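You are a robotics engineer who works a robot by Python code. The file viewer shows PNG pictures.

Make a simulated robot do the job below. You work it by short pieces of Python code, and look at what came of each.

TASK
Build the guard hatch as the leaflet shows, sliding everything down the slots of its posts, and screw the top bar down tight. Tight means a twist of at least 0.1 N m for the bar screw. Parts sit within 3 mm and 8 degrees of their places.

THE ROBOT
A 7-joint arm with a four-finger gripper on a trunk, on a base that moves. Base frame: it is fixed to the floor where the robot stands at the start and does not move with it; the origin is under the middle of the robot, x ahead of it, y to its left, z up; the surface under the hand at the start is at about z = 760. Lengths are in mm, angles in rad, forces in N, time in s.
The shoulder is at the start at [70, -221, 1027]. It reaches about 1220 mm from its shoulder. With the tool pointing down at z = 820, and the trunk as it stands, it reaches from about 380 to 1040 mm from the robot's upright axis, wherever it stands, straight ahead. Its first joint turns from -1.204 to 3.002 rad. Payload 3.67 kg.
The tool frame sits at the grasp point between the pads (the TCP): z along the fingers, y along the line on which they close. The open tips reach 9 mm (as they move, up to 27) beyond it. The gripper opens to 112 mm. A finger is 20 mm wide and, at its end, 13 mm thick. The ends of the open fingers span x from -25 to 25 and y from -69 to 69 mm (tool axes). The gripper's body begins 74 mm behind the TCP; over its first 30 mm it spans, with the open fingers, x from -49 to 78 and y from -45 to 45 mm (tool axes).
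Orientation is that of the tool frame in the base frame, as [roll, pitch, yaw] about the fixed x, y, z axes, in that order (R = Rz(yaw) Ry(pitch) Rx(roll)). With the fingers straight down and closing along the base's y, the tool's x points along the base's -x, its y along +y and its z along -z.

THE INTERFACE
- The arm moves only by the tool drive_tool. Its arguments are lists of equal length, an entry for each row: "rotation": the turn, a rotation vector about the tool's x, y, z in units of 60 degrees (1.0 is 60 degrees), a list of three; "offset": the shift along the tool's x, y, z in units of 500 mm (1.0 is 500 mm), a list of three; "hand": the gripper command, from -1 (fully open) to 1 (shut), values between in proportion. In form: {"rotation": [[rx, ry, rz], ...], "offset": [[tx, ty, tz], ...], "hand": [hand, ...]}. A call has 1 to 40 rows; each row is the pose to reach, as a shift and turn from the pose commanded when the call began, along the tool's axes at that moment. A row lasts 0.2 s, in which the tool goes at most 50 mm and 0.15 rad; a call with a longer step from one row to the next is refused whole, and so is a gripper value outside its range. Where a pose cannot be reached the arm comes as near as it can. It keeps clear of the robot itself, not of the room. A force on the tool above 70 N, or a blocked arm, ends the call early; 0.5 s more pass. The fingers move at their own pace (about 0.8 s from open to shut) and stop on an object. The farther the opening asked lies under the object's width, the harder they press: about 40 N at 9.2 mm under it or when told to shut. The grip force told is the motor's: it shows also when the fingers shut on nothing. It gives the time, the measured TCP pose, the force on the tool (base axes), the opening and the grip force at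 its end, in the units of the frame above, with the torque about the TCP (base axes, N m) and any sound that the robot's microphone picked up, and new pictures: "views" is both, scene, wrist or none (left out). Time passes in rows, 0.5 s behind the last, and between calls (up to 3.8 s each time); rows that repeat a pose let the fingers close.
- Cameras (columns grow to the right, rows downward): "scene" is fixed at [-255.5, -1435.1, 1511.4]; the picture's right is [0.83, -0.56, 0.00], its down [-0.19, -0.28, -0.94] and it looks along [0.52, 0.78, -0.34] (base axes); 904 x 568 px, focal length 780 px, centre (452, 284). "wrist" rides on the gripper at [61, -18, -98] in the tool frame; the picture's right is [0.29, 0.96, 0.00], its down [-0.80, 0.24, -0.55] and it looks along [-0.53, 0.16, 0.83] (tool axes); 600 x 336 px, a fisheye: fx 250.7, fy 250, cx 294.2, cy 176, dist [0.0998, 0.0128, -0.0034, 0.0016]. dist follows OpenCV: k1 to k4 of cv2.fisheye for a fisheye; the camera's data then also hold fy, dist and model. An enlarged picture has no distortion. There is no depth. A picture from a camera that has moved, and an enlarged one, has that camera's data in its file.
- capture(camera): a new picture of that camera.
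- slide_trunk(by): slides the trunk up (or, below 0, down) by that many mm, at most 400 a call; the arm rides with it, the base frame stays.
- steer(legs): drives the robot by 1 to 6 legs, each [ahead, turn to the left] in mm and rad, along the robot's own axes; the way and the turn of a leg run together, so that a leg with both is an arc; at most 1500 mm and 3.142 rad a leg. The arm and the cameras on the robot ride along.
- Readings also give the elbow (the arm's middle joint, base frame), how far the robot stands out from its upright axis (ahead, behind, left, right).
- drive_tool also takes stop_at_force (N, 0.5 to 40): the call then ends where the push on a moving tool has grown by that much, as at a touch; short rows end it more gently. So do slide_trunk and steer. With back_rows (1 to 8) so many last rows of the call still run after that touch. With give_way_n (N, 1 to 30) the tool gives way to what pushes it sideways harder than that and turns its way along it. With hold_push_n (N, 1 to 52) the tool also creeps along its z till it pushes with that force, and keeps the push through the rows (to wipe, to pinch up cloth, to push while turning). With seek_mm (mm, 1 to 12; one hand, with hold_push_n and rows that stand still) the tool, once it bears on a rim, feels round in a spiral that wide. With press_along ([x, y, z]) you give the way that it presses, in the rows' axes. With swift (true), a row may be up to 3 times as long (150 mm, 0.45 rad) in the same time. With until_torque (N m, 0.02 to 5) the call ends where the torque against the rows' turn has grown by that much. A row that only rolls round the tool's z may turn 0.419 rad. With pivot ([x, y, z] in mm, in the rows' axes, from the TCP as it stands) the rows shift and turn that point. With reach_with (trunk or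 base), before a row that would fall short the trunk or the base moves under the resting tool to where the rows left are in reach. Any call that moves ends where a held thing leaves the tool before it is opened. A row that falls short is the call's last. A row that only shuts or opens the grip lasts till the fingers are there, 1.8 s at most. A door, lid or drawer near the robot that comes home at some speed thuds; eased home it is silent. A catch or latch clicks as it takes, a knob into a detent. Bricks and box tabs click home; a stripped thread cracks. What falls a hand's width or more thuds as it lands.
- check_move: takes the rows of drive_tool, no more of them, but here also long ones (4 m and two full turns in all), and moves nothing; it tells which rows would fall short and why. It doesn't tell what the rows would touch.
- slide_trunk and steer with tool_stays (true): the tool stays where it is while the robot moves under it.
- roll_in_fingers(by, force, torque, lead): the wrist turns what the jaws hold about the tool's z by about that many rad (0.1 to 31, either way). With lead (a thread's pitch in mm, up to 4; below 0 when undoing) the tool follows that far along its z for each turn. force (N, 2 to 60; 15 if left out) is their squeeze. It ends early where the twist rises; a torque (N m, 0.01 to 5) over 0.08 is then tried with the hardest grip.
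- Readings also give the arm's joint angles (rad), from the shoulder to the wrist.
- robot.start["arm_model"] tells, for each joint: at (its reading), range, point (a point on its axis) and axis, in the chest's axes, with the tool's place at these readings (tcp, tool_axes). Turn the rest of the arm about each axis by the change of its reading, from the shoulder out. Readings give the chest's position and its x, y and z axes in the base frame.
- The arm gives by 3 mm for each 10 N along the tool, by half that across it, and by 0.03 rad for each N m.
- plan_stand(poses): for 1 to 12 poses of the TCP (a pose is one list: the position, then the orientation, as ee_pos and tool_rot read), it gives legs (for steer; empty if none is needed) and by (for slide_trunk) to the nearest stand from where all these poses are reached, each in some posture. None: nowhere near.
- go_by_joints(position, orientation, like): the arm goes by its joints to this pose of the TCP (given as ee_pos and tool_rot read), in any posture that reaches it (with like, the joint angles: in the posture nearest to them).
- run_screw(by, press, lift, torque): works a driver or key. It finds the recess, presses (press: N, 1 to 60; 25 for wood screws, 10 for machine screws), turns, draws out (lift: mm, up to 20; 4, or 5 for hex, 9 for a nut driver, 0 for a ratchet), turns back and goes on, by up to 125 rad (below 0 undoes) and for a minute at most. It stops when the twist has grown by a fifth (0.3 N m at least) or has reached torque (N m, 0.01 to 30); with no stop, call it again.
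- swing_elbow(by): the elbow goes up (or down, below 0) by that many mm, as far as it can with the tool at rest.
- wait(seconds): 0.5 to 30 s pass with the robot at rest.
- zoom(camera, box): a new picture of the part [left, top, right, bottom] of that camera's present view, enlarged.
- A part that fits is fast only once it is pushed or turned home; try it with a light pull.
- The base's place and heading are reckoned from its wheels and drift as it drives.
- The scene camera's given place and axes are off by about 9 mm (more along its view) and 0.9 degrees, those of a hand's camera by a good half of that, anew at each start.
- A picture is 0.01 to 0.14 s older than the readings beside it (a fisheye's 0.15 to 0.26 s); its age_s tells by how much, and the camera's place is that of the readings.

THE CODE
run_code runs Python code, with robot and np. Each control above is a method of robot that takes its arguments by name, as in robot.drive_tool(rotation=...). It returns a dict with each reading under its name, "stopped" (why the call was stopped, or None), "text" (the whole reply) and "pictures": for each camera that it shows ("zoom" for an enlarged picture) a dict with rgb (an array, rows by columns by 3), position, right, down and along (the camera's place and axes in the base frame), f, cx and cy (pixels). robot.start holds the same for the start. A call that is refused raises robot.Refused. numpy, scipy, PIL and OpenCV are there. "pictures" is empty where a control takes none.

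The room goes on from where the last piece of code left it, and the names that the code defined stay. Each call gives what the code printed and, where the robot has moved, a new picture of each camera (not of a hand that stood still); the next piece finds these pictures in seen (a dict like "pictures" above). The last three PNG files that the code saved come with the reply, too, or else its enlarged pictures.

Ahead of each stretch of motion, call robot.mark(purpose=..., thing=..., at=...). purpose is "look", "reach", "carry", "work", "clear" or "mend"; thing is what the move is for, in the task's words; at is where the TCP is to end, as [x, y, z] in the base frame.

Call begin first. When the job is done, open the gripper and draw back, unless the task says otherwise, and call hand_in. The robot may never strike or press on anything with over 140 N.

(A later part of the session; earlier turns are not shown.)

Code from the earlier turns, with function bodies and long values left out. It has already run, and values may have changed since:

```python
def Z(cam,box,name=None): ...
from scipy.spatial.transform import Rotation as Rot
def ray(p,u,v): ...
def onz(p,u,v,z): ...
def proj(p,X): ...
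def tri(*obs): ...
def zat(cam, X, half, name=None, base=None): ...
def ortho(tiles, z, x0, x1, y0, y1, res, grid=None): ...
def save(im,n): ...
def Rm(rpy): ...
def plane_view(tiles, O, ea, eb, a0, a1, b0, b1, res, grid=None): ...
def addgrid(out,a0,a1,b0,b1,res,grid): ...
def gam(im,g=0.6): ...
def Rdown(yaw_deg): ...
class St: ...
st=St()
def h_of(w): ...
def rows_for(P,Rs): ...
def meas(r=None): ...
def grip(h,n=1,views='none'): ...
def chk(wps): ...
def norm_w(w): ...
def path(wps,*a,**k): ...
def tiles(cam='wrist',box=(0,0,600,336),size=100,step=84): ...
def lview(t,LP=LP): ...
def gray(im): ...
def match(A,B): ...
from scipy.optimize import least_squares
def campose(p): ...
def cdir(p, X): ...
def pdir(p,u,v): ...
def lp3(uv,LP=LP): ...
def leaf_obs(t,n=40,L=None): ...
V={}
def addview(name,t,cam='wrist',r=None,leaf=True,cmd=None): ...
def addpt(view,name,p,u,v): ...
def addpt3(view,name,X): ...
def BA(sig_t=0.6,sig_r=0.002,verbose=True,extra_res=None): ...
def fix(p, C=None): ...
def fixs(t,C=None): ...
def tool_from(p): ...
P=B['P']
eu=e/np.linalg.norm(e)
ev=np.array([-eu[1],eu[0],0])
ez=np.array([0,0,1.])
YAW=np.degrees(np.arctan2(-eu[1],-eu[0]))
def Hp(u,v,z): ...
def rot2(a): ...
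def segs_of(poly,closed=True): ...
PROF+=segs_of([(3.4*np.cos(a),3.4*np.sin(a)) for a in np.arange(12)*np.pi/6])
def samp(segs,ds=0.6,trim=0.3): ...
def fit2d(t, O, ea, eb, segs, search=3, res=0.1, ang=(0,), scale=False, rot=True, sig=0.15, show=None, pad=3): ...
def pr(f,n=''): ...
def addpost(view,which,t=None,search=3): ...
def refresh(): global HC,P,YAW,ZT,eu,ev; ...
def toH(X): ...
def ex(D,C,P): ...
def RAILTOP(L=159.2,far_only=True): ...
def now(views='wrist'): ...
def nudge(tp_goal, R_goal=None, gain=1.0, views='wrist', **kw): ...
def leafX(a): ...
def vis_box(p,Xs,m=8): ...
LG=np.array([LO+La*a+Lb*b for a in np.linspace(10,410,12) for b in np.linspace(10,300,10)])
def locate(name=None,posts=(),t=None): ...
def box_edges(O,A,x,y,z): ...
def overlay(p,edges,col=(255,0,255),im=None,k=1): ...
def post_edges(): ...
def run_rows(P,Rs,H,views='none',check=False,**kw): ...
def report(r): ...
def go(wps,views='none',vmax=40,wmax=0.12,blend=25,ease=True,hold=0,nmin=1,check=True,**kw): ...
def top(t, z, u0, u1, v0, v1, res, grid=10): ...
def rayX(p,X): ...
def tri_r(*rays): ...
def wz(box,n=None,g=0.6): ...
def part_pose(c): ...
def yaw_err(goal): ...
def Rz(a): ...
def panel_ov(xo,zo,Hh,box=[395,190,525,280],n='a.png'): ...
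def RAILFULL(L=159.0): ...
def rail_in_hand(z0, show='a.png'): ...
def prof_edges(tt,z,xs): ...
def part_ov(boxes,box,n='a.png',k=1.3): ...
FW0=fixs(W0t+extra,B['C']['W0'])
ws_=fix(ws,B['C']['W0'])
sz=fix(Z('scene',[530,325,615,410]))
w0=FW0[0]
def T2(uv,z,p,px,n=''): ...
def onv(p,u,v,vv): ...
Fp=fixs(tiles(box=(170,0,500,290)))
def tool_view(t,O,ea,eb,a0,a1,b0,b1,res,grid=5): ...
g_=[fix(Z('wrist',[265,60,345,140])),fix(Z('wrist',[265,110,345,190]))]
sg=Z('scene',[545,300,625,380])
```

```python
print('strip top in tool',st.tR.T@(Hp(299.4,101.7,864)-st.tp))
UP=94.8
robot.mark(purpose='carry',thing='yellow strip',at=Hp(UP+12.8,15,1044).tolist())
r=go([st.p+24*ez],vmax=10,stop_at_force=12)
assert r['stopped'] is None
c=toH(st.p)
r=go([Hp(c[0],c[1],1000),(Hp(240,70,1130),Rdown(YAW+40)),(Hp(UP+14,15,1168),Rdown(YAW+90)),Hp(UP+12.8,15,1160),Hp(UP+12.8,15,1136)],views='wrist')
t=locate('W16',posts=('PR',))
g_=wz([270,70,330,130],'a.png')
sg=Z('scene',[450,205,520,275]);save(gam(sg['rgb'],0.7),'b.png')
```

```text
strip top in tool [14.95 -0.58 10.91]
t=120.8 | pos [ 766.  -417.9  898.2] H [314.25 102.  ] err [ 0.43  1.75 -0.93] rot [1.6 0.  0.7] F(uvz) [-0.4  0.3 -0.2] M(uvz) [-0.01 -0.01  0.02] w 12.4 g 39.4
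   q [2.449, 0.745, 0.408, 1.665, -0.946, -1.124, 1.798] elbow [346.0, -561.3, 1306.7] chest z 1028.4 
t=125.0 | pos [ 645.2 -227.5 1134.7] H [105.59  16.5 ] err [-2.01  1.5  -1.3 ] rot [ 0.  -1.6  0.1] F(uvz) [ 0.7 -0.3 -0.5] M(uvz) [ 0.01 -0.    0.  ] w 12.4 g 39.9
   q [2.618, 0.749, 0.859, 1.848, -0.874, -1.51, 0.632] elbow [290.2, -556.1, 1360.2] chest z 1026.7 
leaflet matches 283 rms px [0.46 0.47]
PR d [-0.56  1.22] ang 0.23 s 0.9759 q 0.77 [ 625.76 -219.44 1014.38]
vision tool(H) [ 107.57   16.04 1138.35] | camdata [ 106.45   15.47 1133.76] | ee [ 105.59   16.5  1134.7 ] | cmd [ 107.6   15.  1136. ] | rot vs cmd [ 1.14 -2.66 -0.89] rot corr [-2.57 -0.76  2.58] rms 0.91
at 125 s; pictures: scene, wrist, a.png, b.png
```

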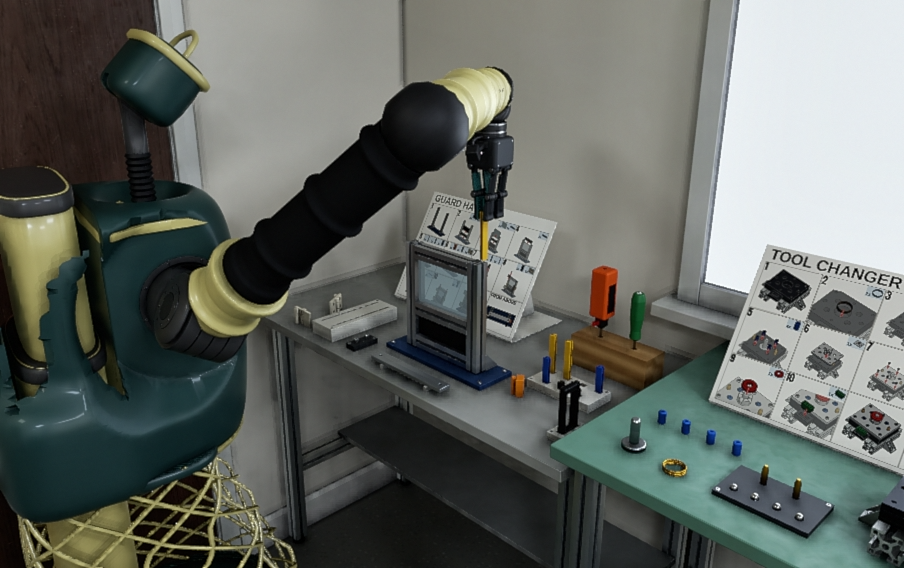

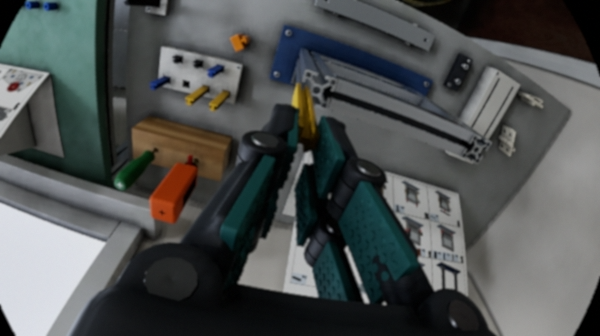

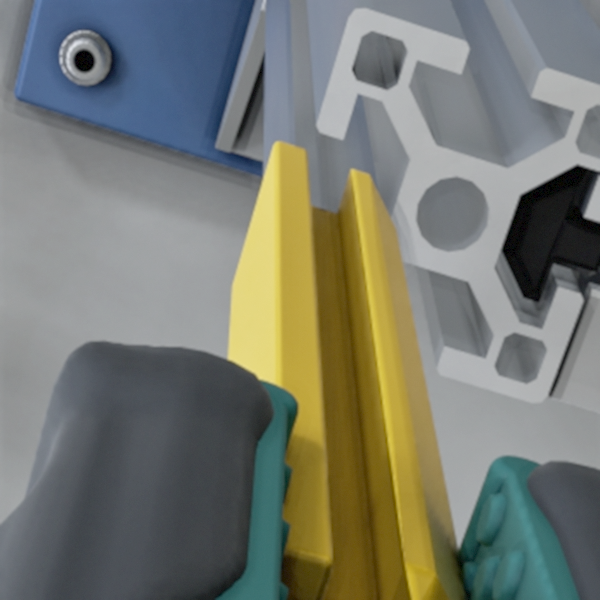

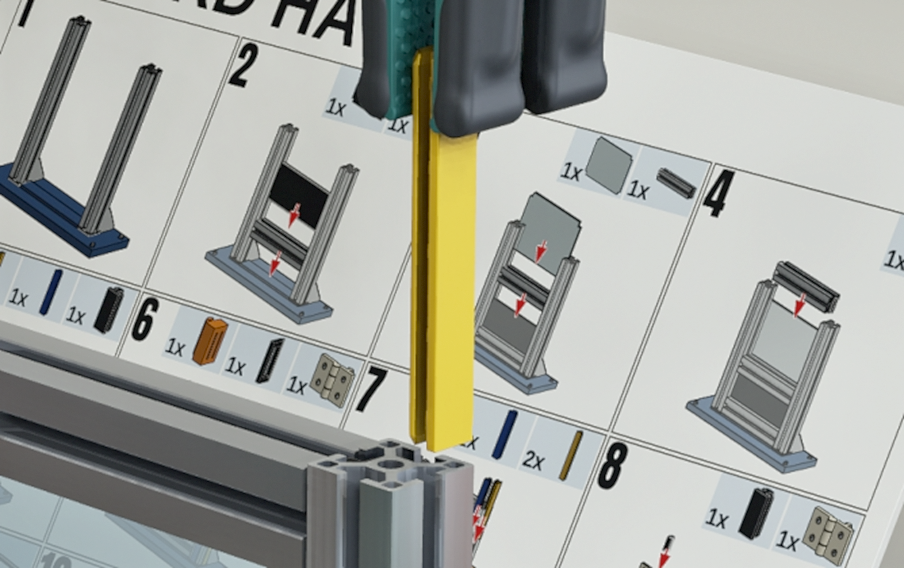

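```python
def locate(name=None,posts=(),t=None,quiet=False):
    p=st.last['pictures'].get('wrist') or robot.capture(camera='wrist')['pictures']['wrist']
    pf=fix(p);o,Rc=campose(pf);Xs=[];Ds=[];Ws=[]
    bx=vis_box(pf,LG);lo=None
    if t is None: t=tiles(box=bx) if bx else []
    if len(t): lo=leaf_obs(t)
    if lo is not None: Xs+=list(leafX(lo[0]));Ds+=list(lo[1]);Ws+=[0.2]*len(lo[1])
    pts={};st.pz={}
    for w in posts:
        z=zat('wrist',P[w],int(max(22,250*27/np.linalg.norm(P[w]-o))),base=pf);zf=fix(z)
        f=fit2d([zf],P[w],eu,-ev,PROF,search=3.5,scale=True)
        if abs(f['s']-1)>0.008:
            zz=P[w][2]+(1-1/f['s'])*(o[2]-P[w][2]);Xc=o+(f['X']-o)/f['s']
            f=fit2d([zf],Xc,eu,-ev,PROF,search=1,scale=True)
        if not quiet: pr(f,w)
        if f['q']>0.3:
            R2=rot2(np.radians(f['ang']))
            for k in ((0,0),(10,10),(10,-10),(-10,10),(-10,-10)):
                k2=f['s']*R2@np.array(k,float);Xs.append(P[w]+k[0]*eu-k[1]*ev);Ds.append(cdir(zf,f['X']+k2[0]*eu-k2[1]*ev)[0]);Ws.append(0.05)
            pts[w]=Ds[-5];st.pz[w]=f
    Xs=np.array(Xs).reshape(-1,3);Ds=np.array(Ds).reshape(-1,3);Ws=np.array(Ws)
    def f(x):
        c=(Xs-o-x[:3])@(Rot.from_rotvec(x[3:]).as_matrix()@Rc);d=np.linalg.norm(c,axis=1,keepdims=True)
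        return np.concatenate([((c-Ds*d)/Ws[:,None]).ravel(),x[:3]/np.array([.8,.8,1.6]),x[3:]/0.002])
    s=least_squares(f,np.zeros(6),x_scale=[1,1,1,.003,.003,.003]);C=(o+s.x[:3],Rot.from_rotvec(s.x[3:]).as_matrix()@Rc)
    if name and (lo is not None or pts):
        V[name]=dict(cam='wrist',G=campose(p),tiles=None,leaf=lo,pts=pts,ee=meas(),cmd=(st.p.copy(),st.R.copy()),q=st.last['joint angles'],chest=st.last['chest position'])
    t0,_=tool_from(pf);st.C=C;st.tp,st.tR=tool_from(fix(p,C));Hm=np.array([eu,ev,ez])
    print('vision tool(H)',toH(st.tp),'| camdata',toH(t0),'| ee',toH(meas()[0]),'| cmd',toH(st.p),'| rot vs cmd',Hm@Rot.from_matrix(st.tR@st.R.T).as_rotvec()*1000,'rot corr',Hm@s.x[3:]*1000,'rms %.2f'%np.sqrt(np.mean(s.fun**2)))
    return t
t=locate('W16',posts=('PR','PL'),t=t)
g_=wz([270,70,330,130]);sg=fix(sg)
sP=fix(Z('scene',[455,245,505,277]));sQ=fix(Z('scene',[395,226,445,258]))
fa=fit2d([sP],P['PR'],eu,-ev,PROF,search=2,sig=0.25,rot=False);pr(fa,'scene PR');fb=fit2d([sQ],P['PL'],eu,-ev,PROF,search=2,sig=0.25,rot=False);pr(fb,'scene PL')
for a,b in (((276,142),(436,451)),((305,150),(427,448))):
    X,e=tri((g_,*a),(sg,*b));print(toH(X),e,'in tool',st.tR.T@(X-st.tp))
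save(np.hstack([fa['vis'],fb['vis']]),'a.png')
```

```text
leaflet matches 283 rms px [0.46 0.47]
PR d [ 0. -0.] ang 0.24 s 1.0002 q 0.76 [ 626.73 -218.48 1009.03]
PL d [ 0.01 -0.  ] ang 0.13 s 0.9999 q 0.82 [ 594.04  -31.48 1009.4 ]
vision tool(H) [ 107.48   15.88 1138.95] | camdata [ 106.45   15.47 1133.76] | ee [ 105.59   16.5  1134.7 ] | cmd [ 107.6   15.  1136. ] | rot vs cmd [ 1.41 -3.89 -0.6 ] rot corr [-2.3  -2.    2.86] rms 0.59
scene PR d [-0.51 -0.21] ang 0.00 s 1.0000 q 0.41 [ 627.18 -219.24 1014.38]
scene PL d [-0.22  0.13] ang 0.00 s 1.0000 q 0.36 [ 593.6   -32.91 1014.45]
[ 113.47   -3.29 1023.35] [0.02, 0.02] in tool [ 19.33  -5.55 115.59]
[ 110.7    -3.48 1023.5 ] [0.11, 0.11] in tool [ 19.52  -2.78 115.43]
at 125 s; pictures: a.png
```

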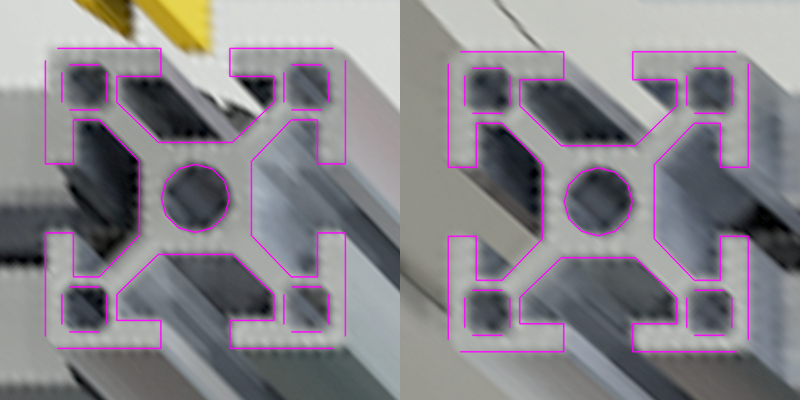

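```python
g2_=wz([270,110,330,170])
a=tool_view([g_,g2_],(0,0,10.9),(1,0,0),(0,1,0),0,40,-12,12,0.04,2)
b=tool_view([g_,g2_],(21.7,0,0),(0,0,1),(0,1,0),0,130,-10,10,0.13,10)
save(gam(np.vstack([a,b]),0.6),'a.png')
def strip_edges(c,L,A):
    # c: middle of top; A: axes (width, towards foot, down)
    return box_edges(c,A,(-6.75,6.75),(-6.1,-3.1),(0,L))
E=strip_edges(st.tp+st.tR@np.array([14.95,0,10.9]),101,st.tR)
im=overlay(sg,E,k=1.5);im=overlay(sg,post_edges(),(0,255,0),im,k=1.5);save(im[:,400:1000],'b.png')
```

```text
at 125 s; pictures: a.png, b.png
```

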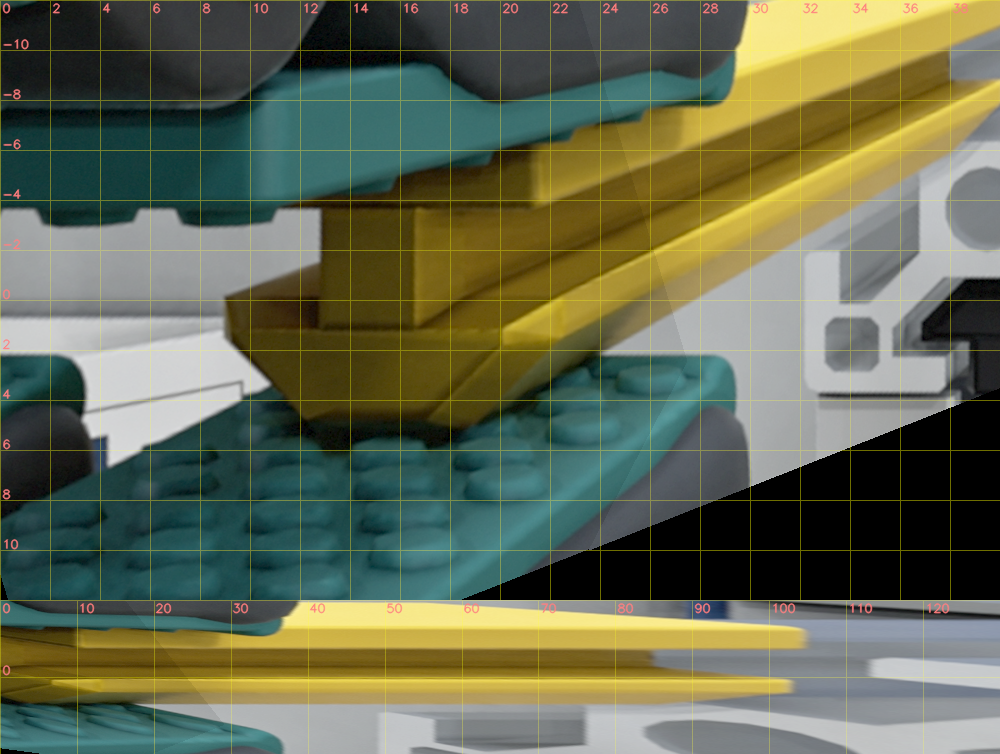

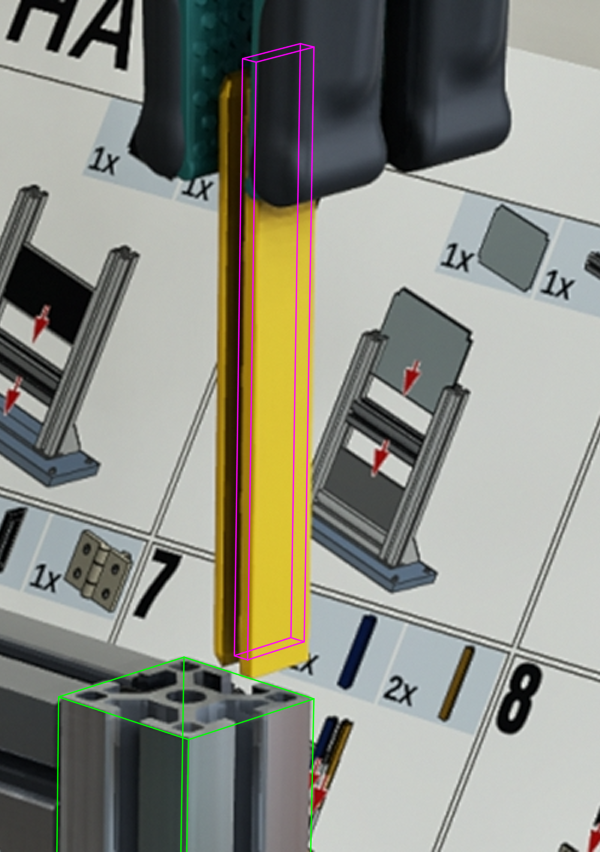

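```python
p_=st.p-3.0*ev
r=go([p_-3*ez,p_-6*ez],vmax=4,ease=False,blend=0.1,views='wrist')
t=locate(posts=('PR','PL'),quiet=True)
corner=np.array([19.45,-2.85,115.5])   # cap's inner corner at the lower end, tool axes
print('cap inner corner',part_pose(corner)-[UP,0,0])
g_=wz([280,65,340,125],'a.png')
sg=fix(Z('scene',[455,240,505,272]));im=overlay(sg,box_edges(st.tp,st.tR,(19.45-13.5,19.45),(-5.8,-2.85),(14,115.5)));save(im,'b.png')
```

```text
t=125.7 | pos [ 641.1 -229.  1128.8] H [106.35  12.2 ] err [-1.25  0.2  -1.2 ] rot [ 2.  -1.6 -0.9] F(uvz) [0.3 1.1 0.6] M(uvz) [-0.03  0.01  0.  ] w 12.4 g 39.6
   q [2.62, 0.754, 0.852, 1.864, -0.878, -1.501, 0.637] elbow [290.0, -558.7, 1360.0] chest z 1026.7 
leaflet matches 249 rms px [0.43 0.51]
vision tool(H) [ 108.26   11.82 1129.41] | camdata [ 107.78   13.21 1128.68] | ee [ 106.35   12.2  1128.8 ] | cmd [ 107.6   12.  1130. ] | rot vs cmd [ 4.04 -2.17 -1.94] rot corr [ 1.93 -1.21  0.87] rms 0.51
cap inner corner [  16.52   -7.16 1013.84]
at 126 s; pictures: scene, wrist, a.png, b.png
```

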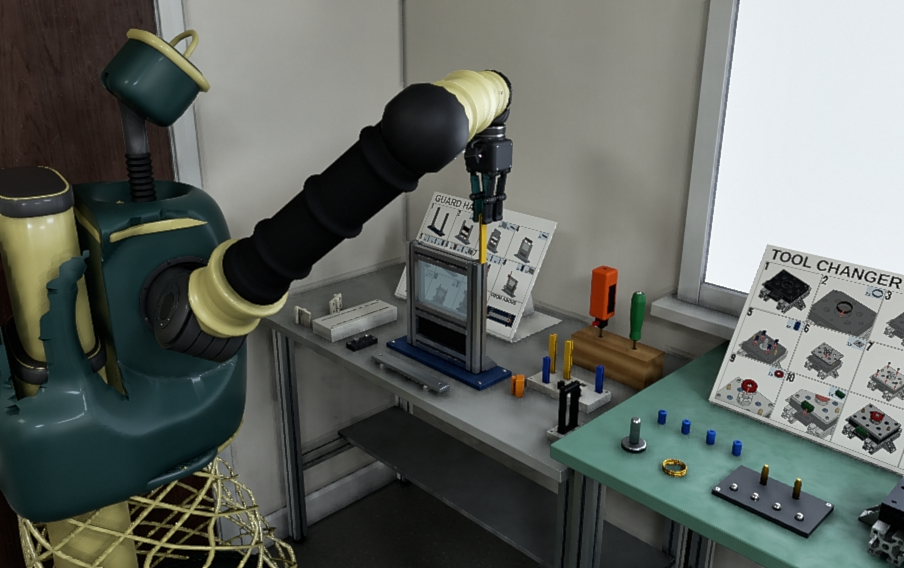

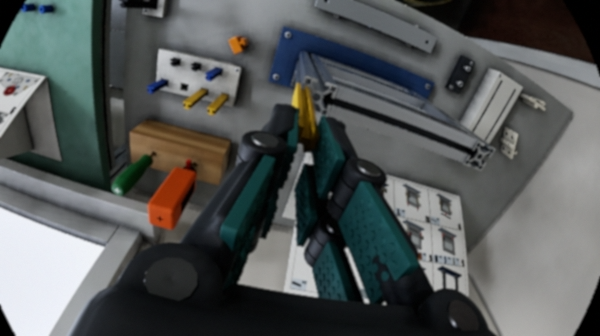

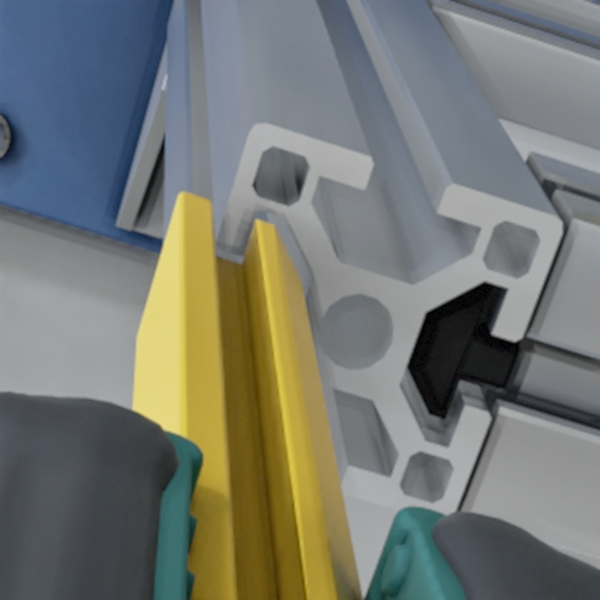

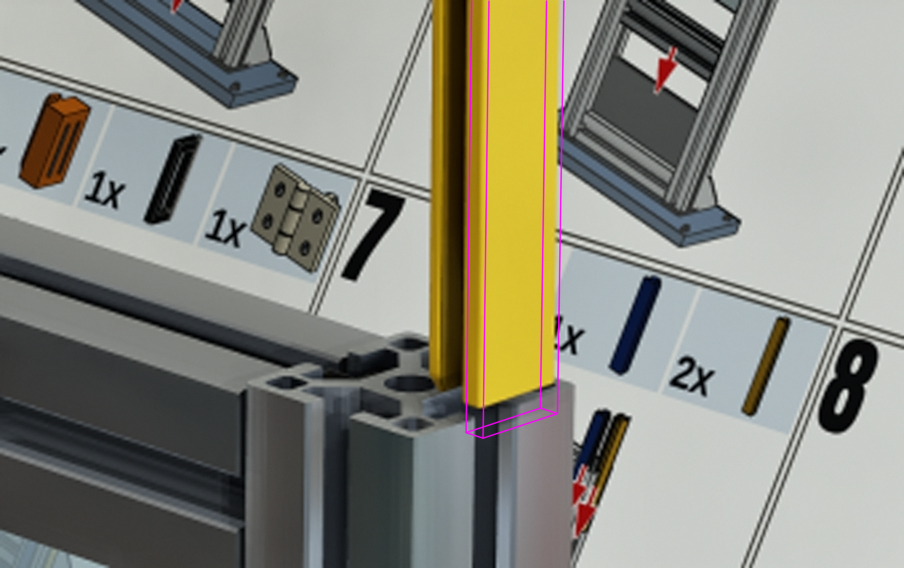

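```python
t=locate(posts=('PR','PL'),t=t)
for nm,p in (('now',g_),('before',g2_)): print(nm,p['f'],p['cx'],p['cy'],p.get('age_s'))
for bx in ([280,65,340,125],[290,70,350,130],[270,50,370,150],[300,80,345,125]):
    z=fix(Z('wrist',bx));f=fit2d([z],P['PR'],eu,-ev,PROF,search=3,scale=True);pr(f,str(bx)+' f=%.1f'%z['f'])
save(np.hstack([st.pz[k]['vis'] for k in st.pz]),'a.png')
```

```text
leaflet matches 249 rms px [0.43 0.51]
PR d [-0.52 -1.  ] ang 0.20 s 0.9951 q 0.70 [ 627.95 -219.09 1014.38]
PL d [-0.14 -1.26] ang 0.11 s 0.9950 q 0.93 [ 594.98  -32.74 1014.45]
vision tool(H) [ 108.26   11.82 1129.42] | camdata [ 107.78   13.21 1128.68] | ee [ 106.35   12.2  1128.8 ] | cmd [ 107.6   12.  1130. ] | rot vs cmd [ 4.05 -2.2  -1.95] rot corr [ 1.94 -1.24  0.85] rms 0.51
now 2238.3 150.3 1055.5 0.201
before 2238.3 246.5 628.8 0.198
[280, 65, 340, 125] f=2238.3 d [-0.52 -0.99] ang 0.19 s 0.9949 q 0.70 [ 627.94 -219.09 1014.38]
[290, 70, 350, 130] f=2238.3 d [-0.52 -1.  ] ang 0.18 s 0.9950 q 0.69 [ 627.95 -219.09 1014.38]
[270, 50, 370, 150] f=1352.3 d [-0.51 -0.97] ang 0.08 s 0.9953 q 0.60 [ 627.93 -219.11 1014.38]
[300, 80, 345, 125] f=2238.3 d [-0.52 -0.99] ang 0.18 s 0.9949 q 0.70 [ 627.94 -219.09 1014.38]
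at 126 s; pictures: a.png
```

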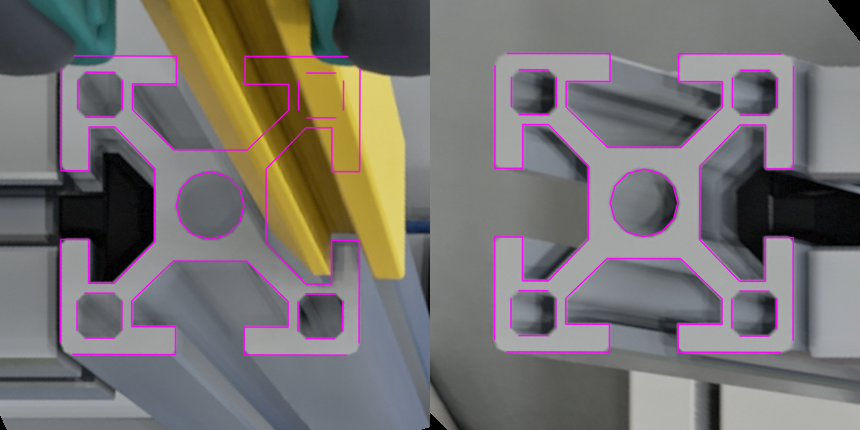

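```python
def settle(s=0.5):
    r=robot.wait(seconds=s);st.last=r;report(r);return r
settle()
t=locate('W17',posts=('PR','PL'))
g_=wz([280,65,340,125],'a.png')
sg=fix(Z('scene',[455,240,505,272]));save(sg['rgb'],'b.png')
```

```text
t=126.2 | pos [ 640.8 -229.2 1129. ] H [106.5   11.87] err [-1.1  -0.13 -1.  ] rot [ 2.  -1.6 -0.9] F(uvz) [-0.   0.1 -0.2] M(uvz) [-0.01 -0.01  0.  ] w 12.4 g 40.6
   q [2.62, 0.754, 0.852, 1.864, -0.878, -1.501, 0.637] elbow [290.0, -558.7, 1360.0] chest z 1026.7 
leaflet matches 256 rms px [0.43 0.46]
PR d [-0.19 -0.48] ang 0.17 s 1.0007 q 0.68 [ 627.5  -219.51 1014.38]
PL d [-0.95 -0.78] ang 0.10 s 1.0013 q 0.93 [ 594.37  -32.04 1014.45]
vision tool(H) [ 107.74   12.37 1128.39] | camdata [ 107.81   12.81 1128.89] | ee [ 106.5    11.87 1129.  ] | cmd [ 107.6   12.  1130. ] | rot vs cmd [ 2.99 -2.41 -1.88] rot corr [ 0.73 -1.4   0.96] rms 0.51
at 126 s; pictures: scene, wrist, a.png, b.png
```

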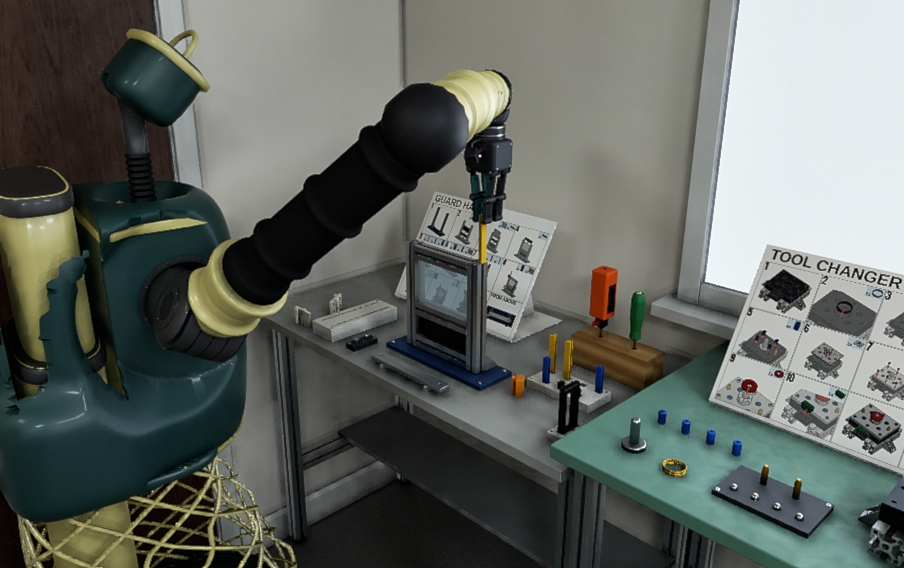

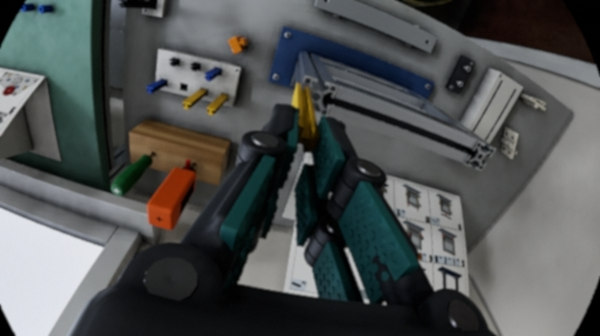

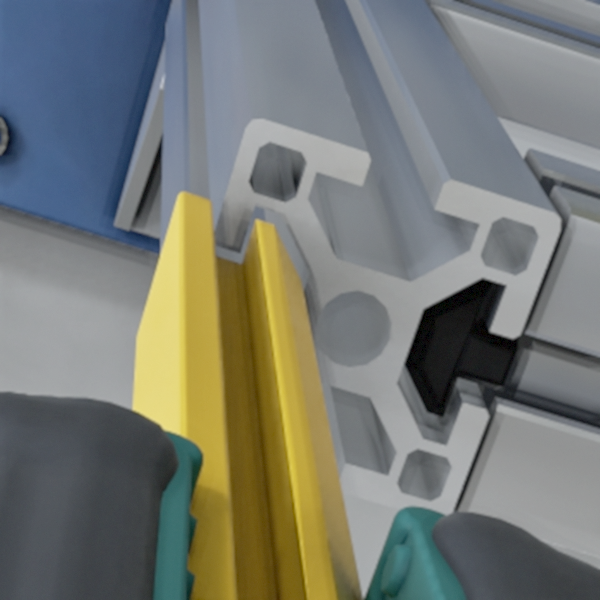

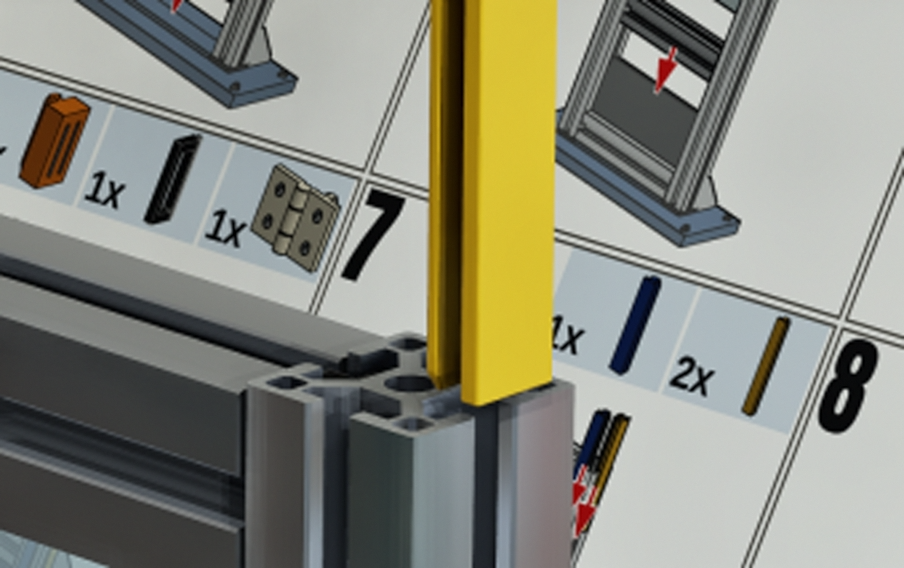

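```python
for a,b in (((180,191),(477,406)),((210,202),(463,401))):
    X,e=tri((g_,*a),(sg,*b));print(toH(X)-[UP,0,0],e,'in tool',st.tR.T@(X-st.tp))
X=onz(g_,262,220,1017);print('foot tip',toH(X)-[UP,0,0])
```

```text
[  19.16   -7.86 1018.13] [0.07, 0.07] in tool [ 20.55  -5.99 110.21]
[  16.41   -7.65 1018.05] [0.03, 0.03] in tool [ 20.34  -3.23 110.29]
foot tip [  11.4    -7.33 1017.  ]
at 126 s; pictures: none, as the robot has not moved
```

```python
p_=st.p-0.5*eu+0.5*ev
r=go([p_-1.5*ez,p_-16*ez],vmax=3,ease=False,blend=0.1,stop_at_force=6)
if r['stopped'] is None and r['ft_force'][2]<3:
    r=go([st.p+(1046.5-st.p[2])*ez],vmax=14,blend=1,hold=1,views='wrist')
sg=fix(Z('scene',[440,225,530,295]));save(sg['rgb'],'b.png')
```

```text
t=127.7 | pos [ 641.2 -228.1 1113.1] H [105.48  12.46] err [-1.62 -0.04 -0.9 ] rot [ 8.  -1.6 -2.9] F(uvz) [-0.9  0.6  0.2] M(uvz) [ 0.2   0.03 -0.02] w 12.4 g 39.7
   q [2.615, 0.757, 0.84, 1.887, -0.894, -1.47, 0.648] elbow [292.4, -559.4, 1354.9] chest z 1026.7 
t=129.5 | pos [ 642.2 -228.2 1045.4] H [105.76  13.43] err [-1.34  0.93 -1.1 ] rot [ 3.   1.6 -1.9] F(uvz) [-0.   7.9  2.1] M(uvz) [0.18 0.02 0.  ] w 12.4 g 39.6
   q [2.552, 0.78, 0.81, 1.958, -0.963, -1.377, 0.682] elbow [307.8, -569.3, 1339.9] chest z 1028.4
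at 130 s; pictures: scene, wrist, b.png
```

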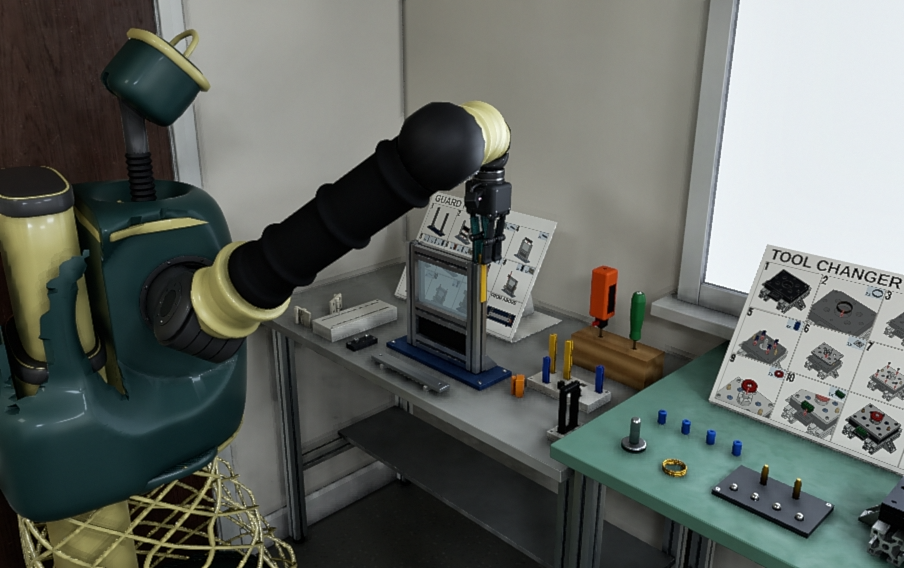

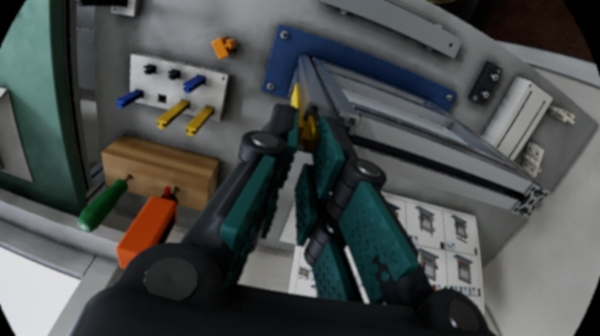

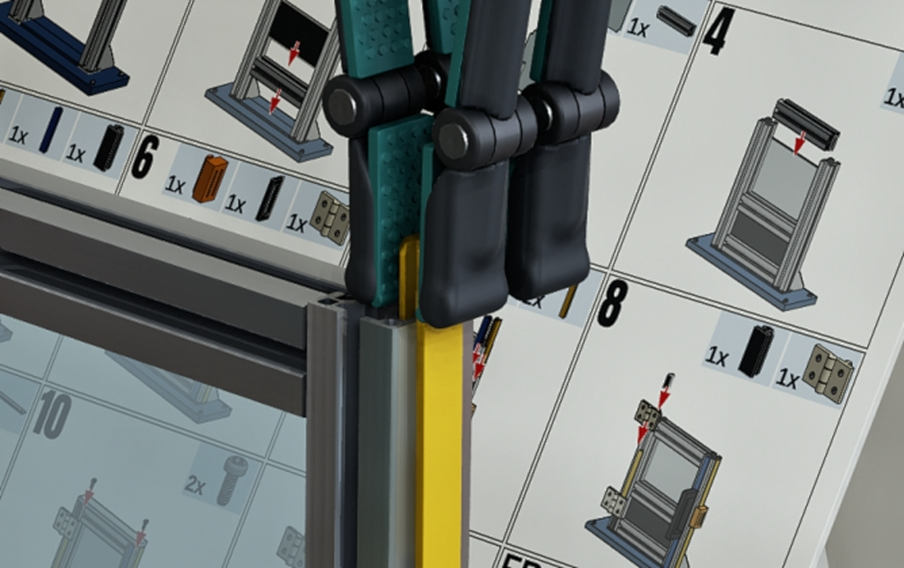

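```python
robot.mark(purpose='clear',thing='yellow strip',at=(st.p+20*ez).tolist())
r=run_rows([st.p+0.8*ev]*2,[st.R]*2,[h_of(26)]*2,views='none')
print(r['text'].split('\n')[-3:])
sg=fix(Z('scene',[400,240,560,400]));save(sg['rgb'],'b.png')
```

```text
t=131.3 | pos [ 642.3 -228.3 1045.3] H [105.87  13.51] err [-1.23  0.21 -1.2 ] rot [-2.  -0.6 -2.9] F(uvz) [ 0.8  0.1 -0.8] M(uvz) [ 0.01  0.01 -0.02] w 26.1 g 0.1
   q [2.55, 0.775, 0.808, 1.955, -0.962, -1.382, 0.681] elbow [308.1, -566.7, 1337.1] chest z 1028.9 ['heard: thud']
['chest position: [1.3, -0.5, 1028.9]', 'chest axes: [[1.0, -0.0001, -0.0001], [0.0001, 1.0, 0.0006], [0.0001, -0.0006, 1.0]]', 'heard: thud']
at 131 s; pictures: scene, wrist, b.png
```

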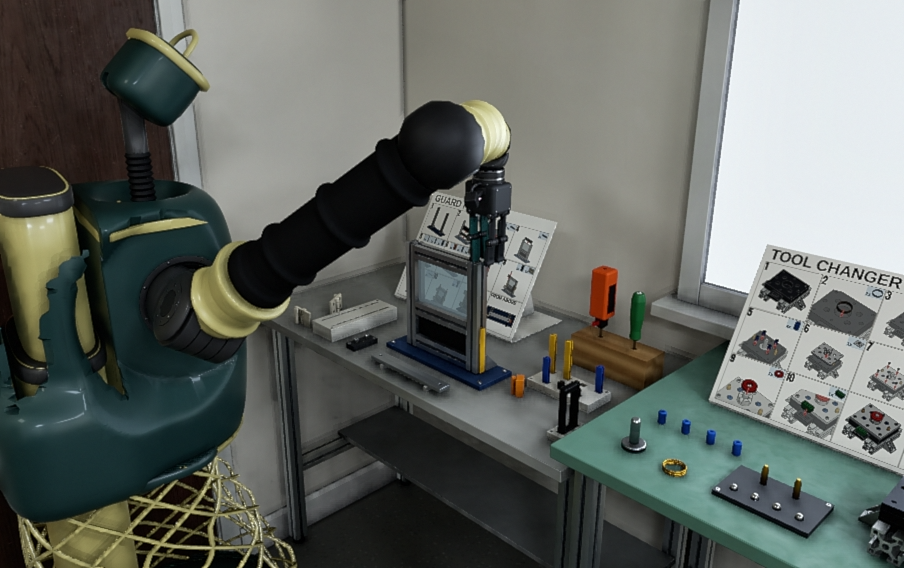

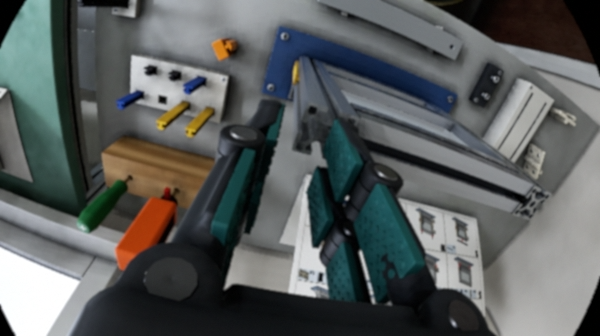

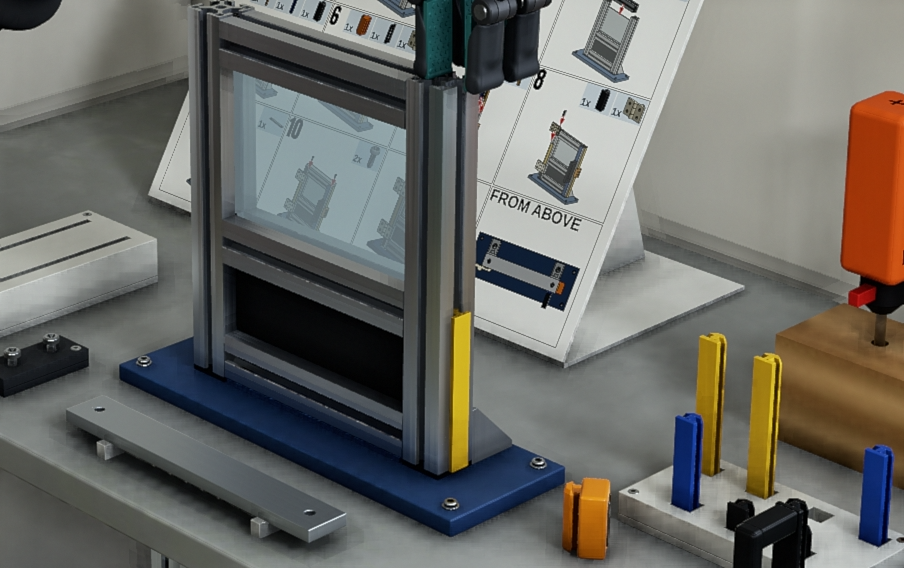

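```python
for k in ('W4','W8','W16'): V.pop(k,None)     # taken while the arm was still settling
B=BA(0.8,0.002,extra_res=ex,verbose=False);print(B['D'][:3],B['D'][3:]*1000);refresh();HA=np.array([eu,ev,ez]).T;UP=np.linalg.norm(P['PR']-P['PL'])/2
STRIPTOP=segs_of([(-6.75,-4.5),(-6.75,-3.1),(-2,-3.1),(-2,1.7),(-5.7,1.7),(-2.5,5.3),(2.5,5.3),(5.7,1.7),(2,1.7),(2,-3.1),(6.75,-3.1),(6.75,-4.5)],False)
def strip_in_hand(z0,x0=15,show='a.png'):
    z_=fix(Z('wrist',[278,118,330,170]));tp,tR=tool_from(z_);o=z_['position']
    O=tp+z0*tR[:,2]+x0*tR[:,0]
    f=fit2d([z_],O,tR[:,0],tR[:,1],STRIPTOP,search=2.5,res=0.04,sig=0.08,scale=True,show=show,pad=2)
    X=o+(f['X']-o)/f['s'];c=tR.T@(X-tp);c0=tR.T@(f['X']-tp)
    print('strip top in tool: at z0',c0,'by scale',c,'ang %.2f q %.2f s %.3f'%(f['ang'],f['q'],f['s']));return c0,c
robot.mark(purpose='reach',thing='blue strip',at=Hp(354.4,101.7,843).tolist())
r=go([st.p+25*ez,(Hp(250,70,1050),Rdown(YAW+35)),(Hp(353.9,100.8,960),Rdown(YAW)),Hp(353.9,100.8,880),Hp(353.9,100.8,844.5)],vmax=36)
r=grip(1.0,2,views='wrist');now()
print('expected',st.tR.T@(Hp(339.4,101.7,833)-st.tp))
c0,c=strip_in_hand(st.tp[2]-833)
```

```text
[-0.44 -1.44  0.16] [13.33 -6.18 -2.56]
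HC [ 610.77 -126.36 1014.87] yaw 100.05777800554789 spacing 189.41574628171136
t=135.6 | pos [ 771.4 -455.6  842. ] H [352.24 100.66] err [-1.66 -0.14 -2.5 ] rot [-1.6  6.  -2.3] F(uvz) [-0.5 -0.7  0.9] M(uvz) [ 0.    0.   -0.02] w 26.1 g 0.0
   q [2.367, 0.791, 0.401, 1.625, -0.993, -1.079, 1.758] elbow [358.1, -580.1, 1275.8] chest z 1029.7 
t=136.3 | pos [ 771.5 -455.4  841.6] H [352.06 100.79] err [-1.84 -0.01 -2.9 ] rot [-1.6  6.  -2.3] F(uvz) [0.1 0.2 0.1] M(uvz) [-0.01 -0.07 -0.01] w 12.1 g 40.0
   q [2.367, 0.789, 0.401, 1.625, -0.993, -1.079, 1.758] elbow [358.1, -580.1, 1275.8] chest z 1029.6 
tool(H) [351.32 101.64 841.77] err vs cmd (uvz) [-2.58  0.84 -2.73] rot err uvz mrad [-0.69  6.38  0.02]
expected [11.87  0.07  8.85]
strip top in tool: at z0 [13.4  -0.55  8.77] by scale [11.89  0.05 12.08] ang -3.18 q 0.64 s 0.970
at 136 s; pictures: scene, wrist, a.png
```

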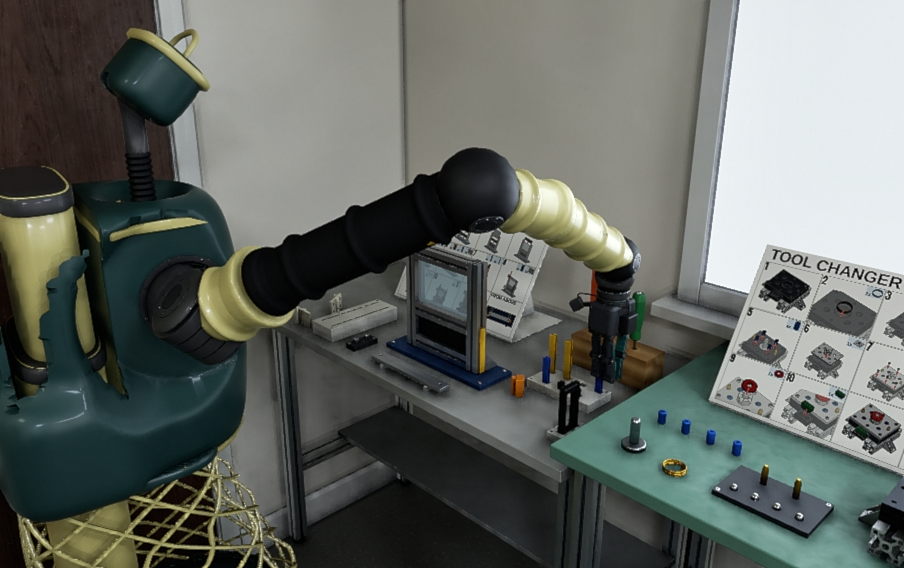

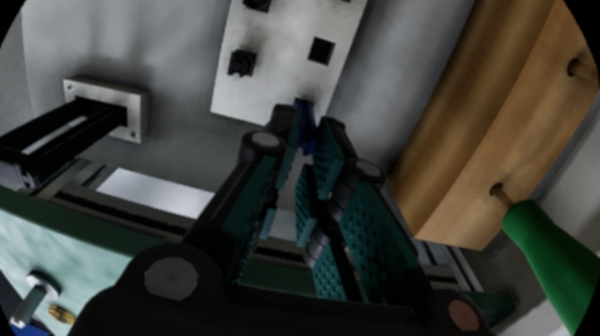

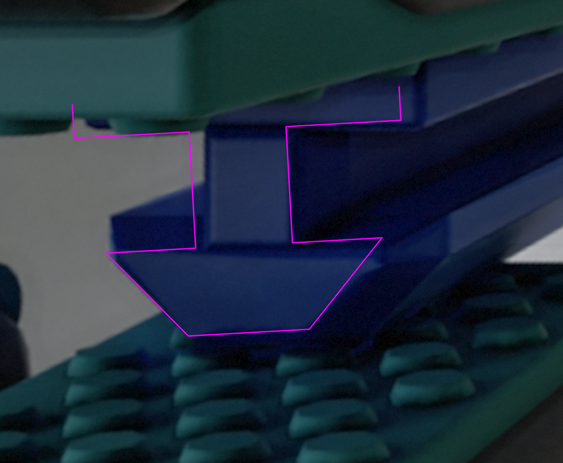

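```python
robot.mark(purpose='carry',thing='blue strip',at=Hp(UP+12.8,-12.7,1045).tolist())
r=go([st.p+24*ez],vmax=10,stop_at_force=12)
assert r['stopped'] is None
c=toH(st.p)
r=go([Hp(c[0],c[1],960),Hp(250,50,1100),Hp(UP+14,-12.7,1130),Hp(UP+12.6,-12.9,1122),Hp(UP+12.6,-12.9,1102)],views='wrist',hold=2)
t=locate('W18',posts=('PR',))
g_=wz([275,80,335,140],'a.png')
sg=fix(Z('scene',[450,240,500,272]));save(gam(sg['rgb'],0.7),'b.png')
```

```text
t=137.8 | pos [ 772.2 -456.9  868.1] H [353.65 101.22] err [-0.25  0.42 -0.4 ] rot [ 0.6  6.  -0.3] F(uvz) [0.5 0.1 0.4] M(uvz) [-0.02  0.   -0.01] w 12.1 g 39.6
   q [2.398, 0.791, 0.405, 1.62, -0.979, -1.114, 1.749] elbow [347.6, -577.3, 1283.6] chest z 1029.8 
t=141.0 | pos [ 617.1 -231.5 1100. ] H [104.63 -12.13] err [-2.68  0.77 -2.  ] rot [-0.6 -3.  -2.3] F(uvz) [ 0.1  0.2 -0.6] M(uvz) [ 0.02  0.01 -0.02] w 12.1 g 39.6
   q [2.81, 0.63, 0.552, 1.951, -0.735, -1.3, 2.086] elbow [241.2, -512.0, 1425.1] chest z 1026.7 
leaflet matches 723 rms px [0.41 0.48]
PR d [0.34 0.45] ang 0.08 s 0.9941 q 0.53 [ 626.93 -220.02 1014.84]
vision tool(H) [ 107.18  -10.66 1100.03] | camdata [ 107.7   -11.21 1099.3 ] | ee [ 104.63  -12.13 1100.  ] | cmd [ 107.31  -12.9  1102.  ] | rot vs cmd [-3.33 -0.75 -1.44] rot corr [-2.6  -0.   -0.03] rms 0.29
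at 141 s; pictures: scene, wrist, a.png, b.png
```

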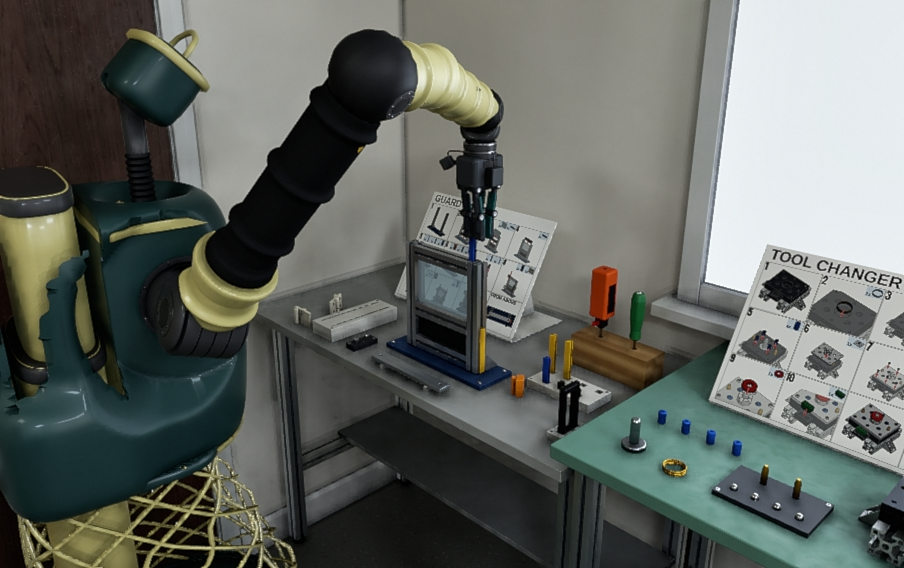

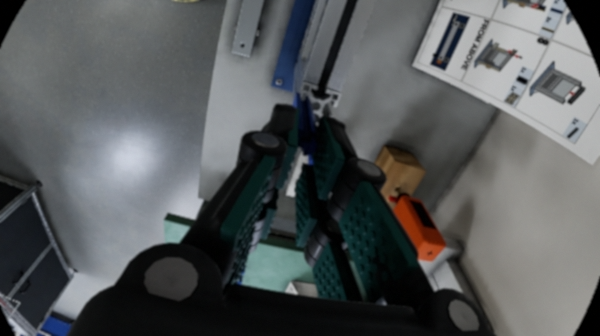

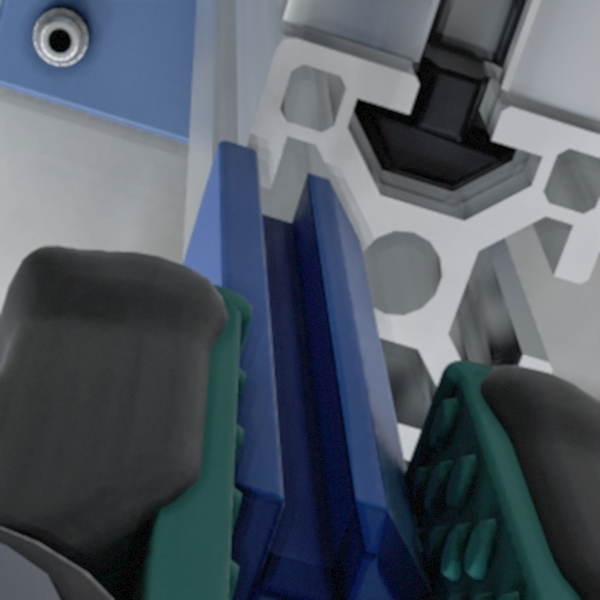

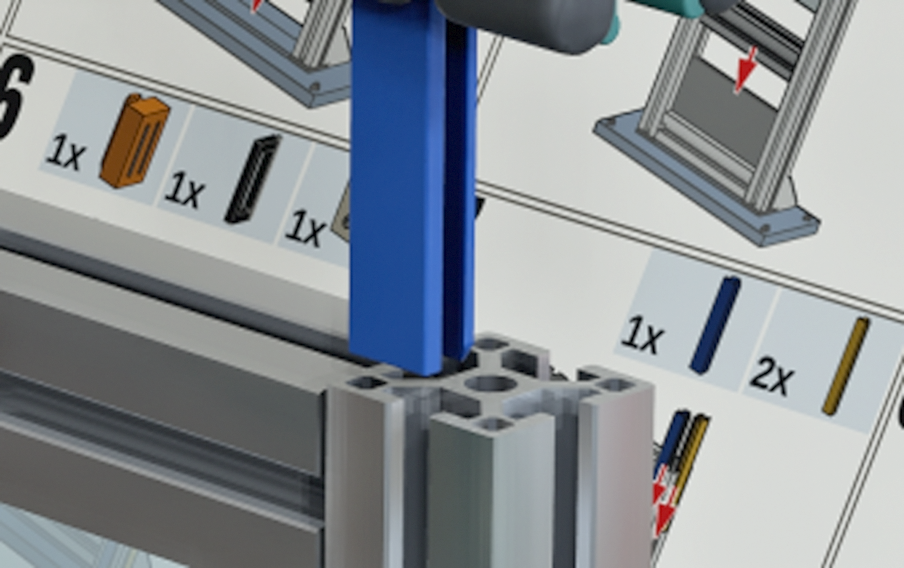

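```python
SDIR={'PR':cdir(sP,fa['X'])[0],'PL':cdir(sQ,fb['X'])[0]}
def sloc(p,w):
    # scene picture shifted so that post w is seen exactly where it is modelled
    q=fix(p,B['C']['S']);o,Rc=campose(q);d=Rc@SDIR[w];e=P[w]-o;q['position']=o+(e-d*(d@e));return q
def corner(wp,a,sp,b,w,n=''):
    X,e=tri((wp,*a),(sloc(sp,w),*b));c=toH(X)-[toH(P[w])[0],0,ZT];print(n,'rel. post',c,e,'in tool',st.tR.T@(X-st.tp));return c
c=corner(g_,(221,141),sg,(349,350),'PR','cap outer left (want -6.75,-18.8)')
```

```text
cap outer left (want -6.75,-18.8) rel. post [ -7.52 -17.54   6.67] [0.06, 0.06] in tool [20.04 -6.65 78.5 ]
at 141 s; pictures: none, as the robot has not moved
```

```python
def feed(du,dv,gap,zend,first=14,fstop=6,views='wrist'):
    p_=st.p+du*eu+dv*ev
    d1=max(0.5,min(gap-3.5,gap*0.5))
    zz=max(zend,p_[2]-gap-first)
    r=go([p_-d1*ez,p_+(zz-p_[2])*ez],vmax=2.6,ease=False,blend=0.1,stop_at_force=fstop,views=views)
    if r['stopped'] is None and r['ft_force'][2]<3.5:
        if zz>zend+0.1:
            F=HA.T@np.array(r['ft_force']);sh=np.clip(F[:2]*0.12,-0.8,0.8)*(np.abs(F[:2])>1.5)
            r=go([st.p+sh[0]*eu+sh[1]*ev+(zend-st.p[2])*ez],vmax=14,blend=1,views=views)
        return True
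    return False
ok=feed(0.8,-1.2,6.7,1047)
sg=fix(Z('scene',[440,235,520,290]));save(gam(sg['rgb'],0.7),'b.png');print(ok)
```

```text
t=143.2 | pos [ 614.9 -233.7 1080. ] H [106.41 -14.68] err [-1.69 -0.58 -1.3 ] rot [ 4.6 -0.  -3.3] F(uvz) [-0.3  3.2  0.8] M(uvz) [ 0.21  0.08 -0.06] w 12.1 g 40.4
   q [2.8, 0.641, 0.543, 1.983, -0.761, -1.262, 2.105] elbow [242.7, -515.3, 1423.0] chest z 1027.1 
t=144.5 | pos [ 617.6 -233.6 1046.4] H [106.79 -12.01] err [-1.32  1.71 -0.6 ] rot [-2.6 -1.  -1.3] F(uvz) [ 0.9  0.  -0.1] M(uvz) [0.01 0.03 0.03] w 12.1 g 39.8
   q [2.765, 0.641, 0.525, 2.014, -0.792, -1.21, 2.121] elbow [255.7, -519.1, 1412.9] chest z 1027.9 
True
at 145 s; pictures: scene, wrist, b.png
```

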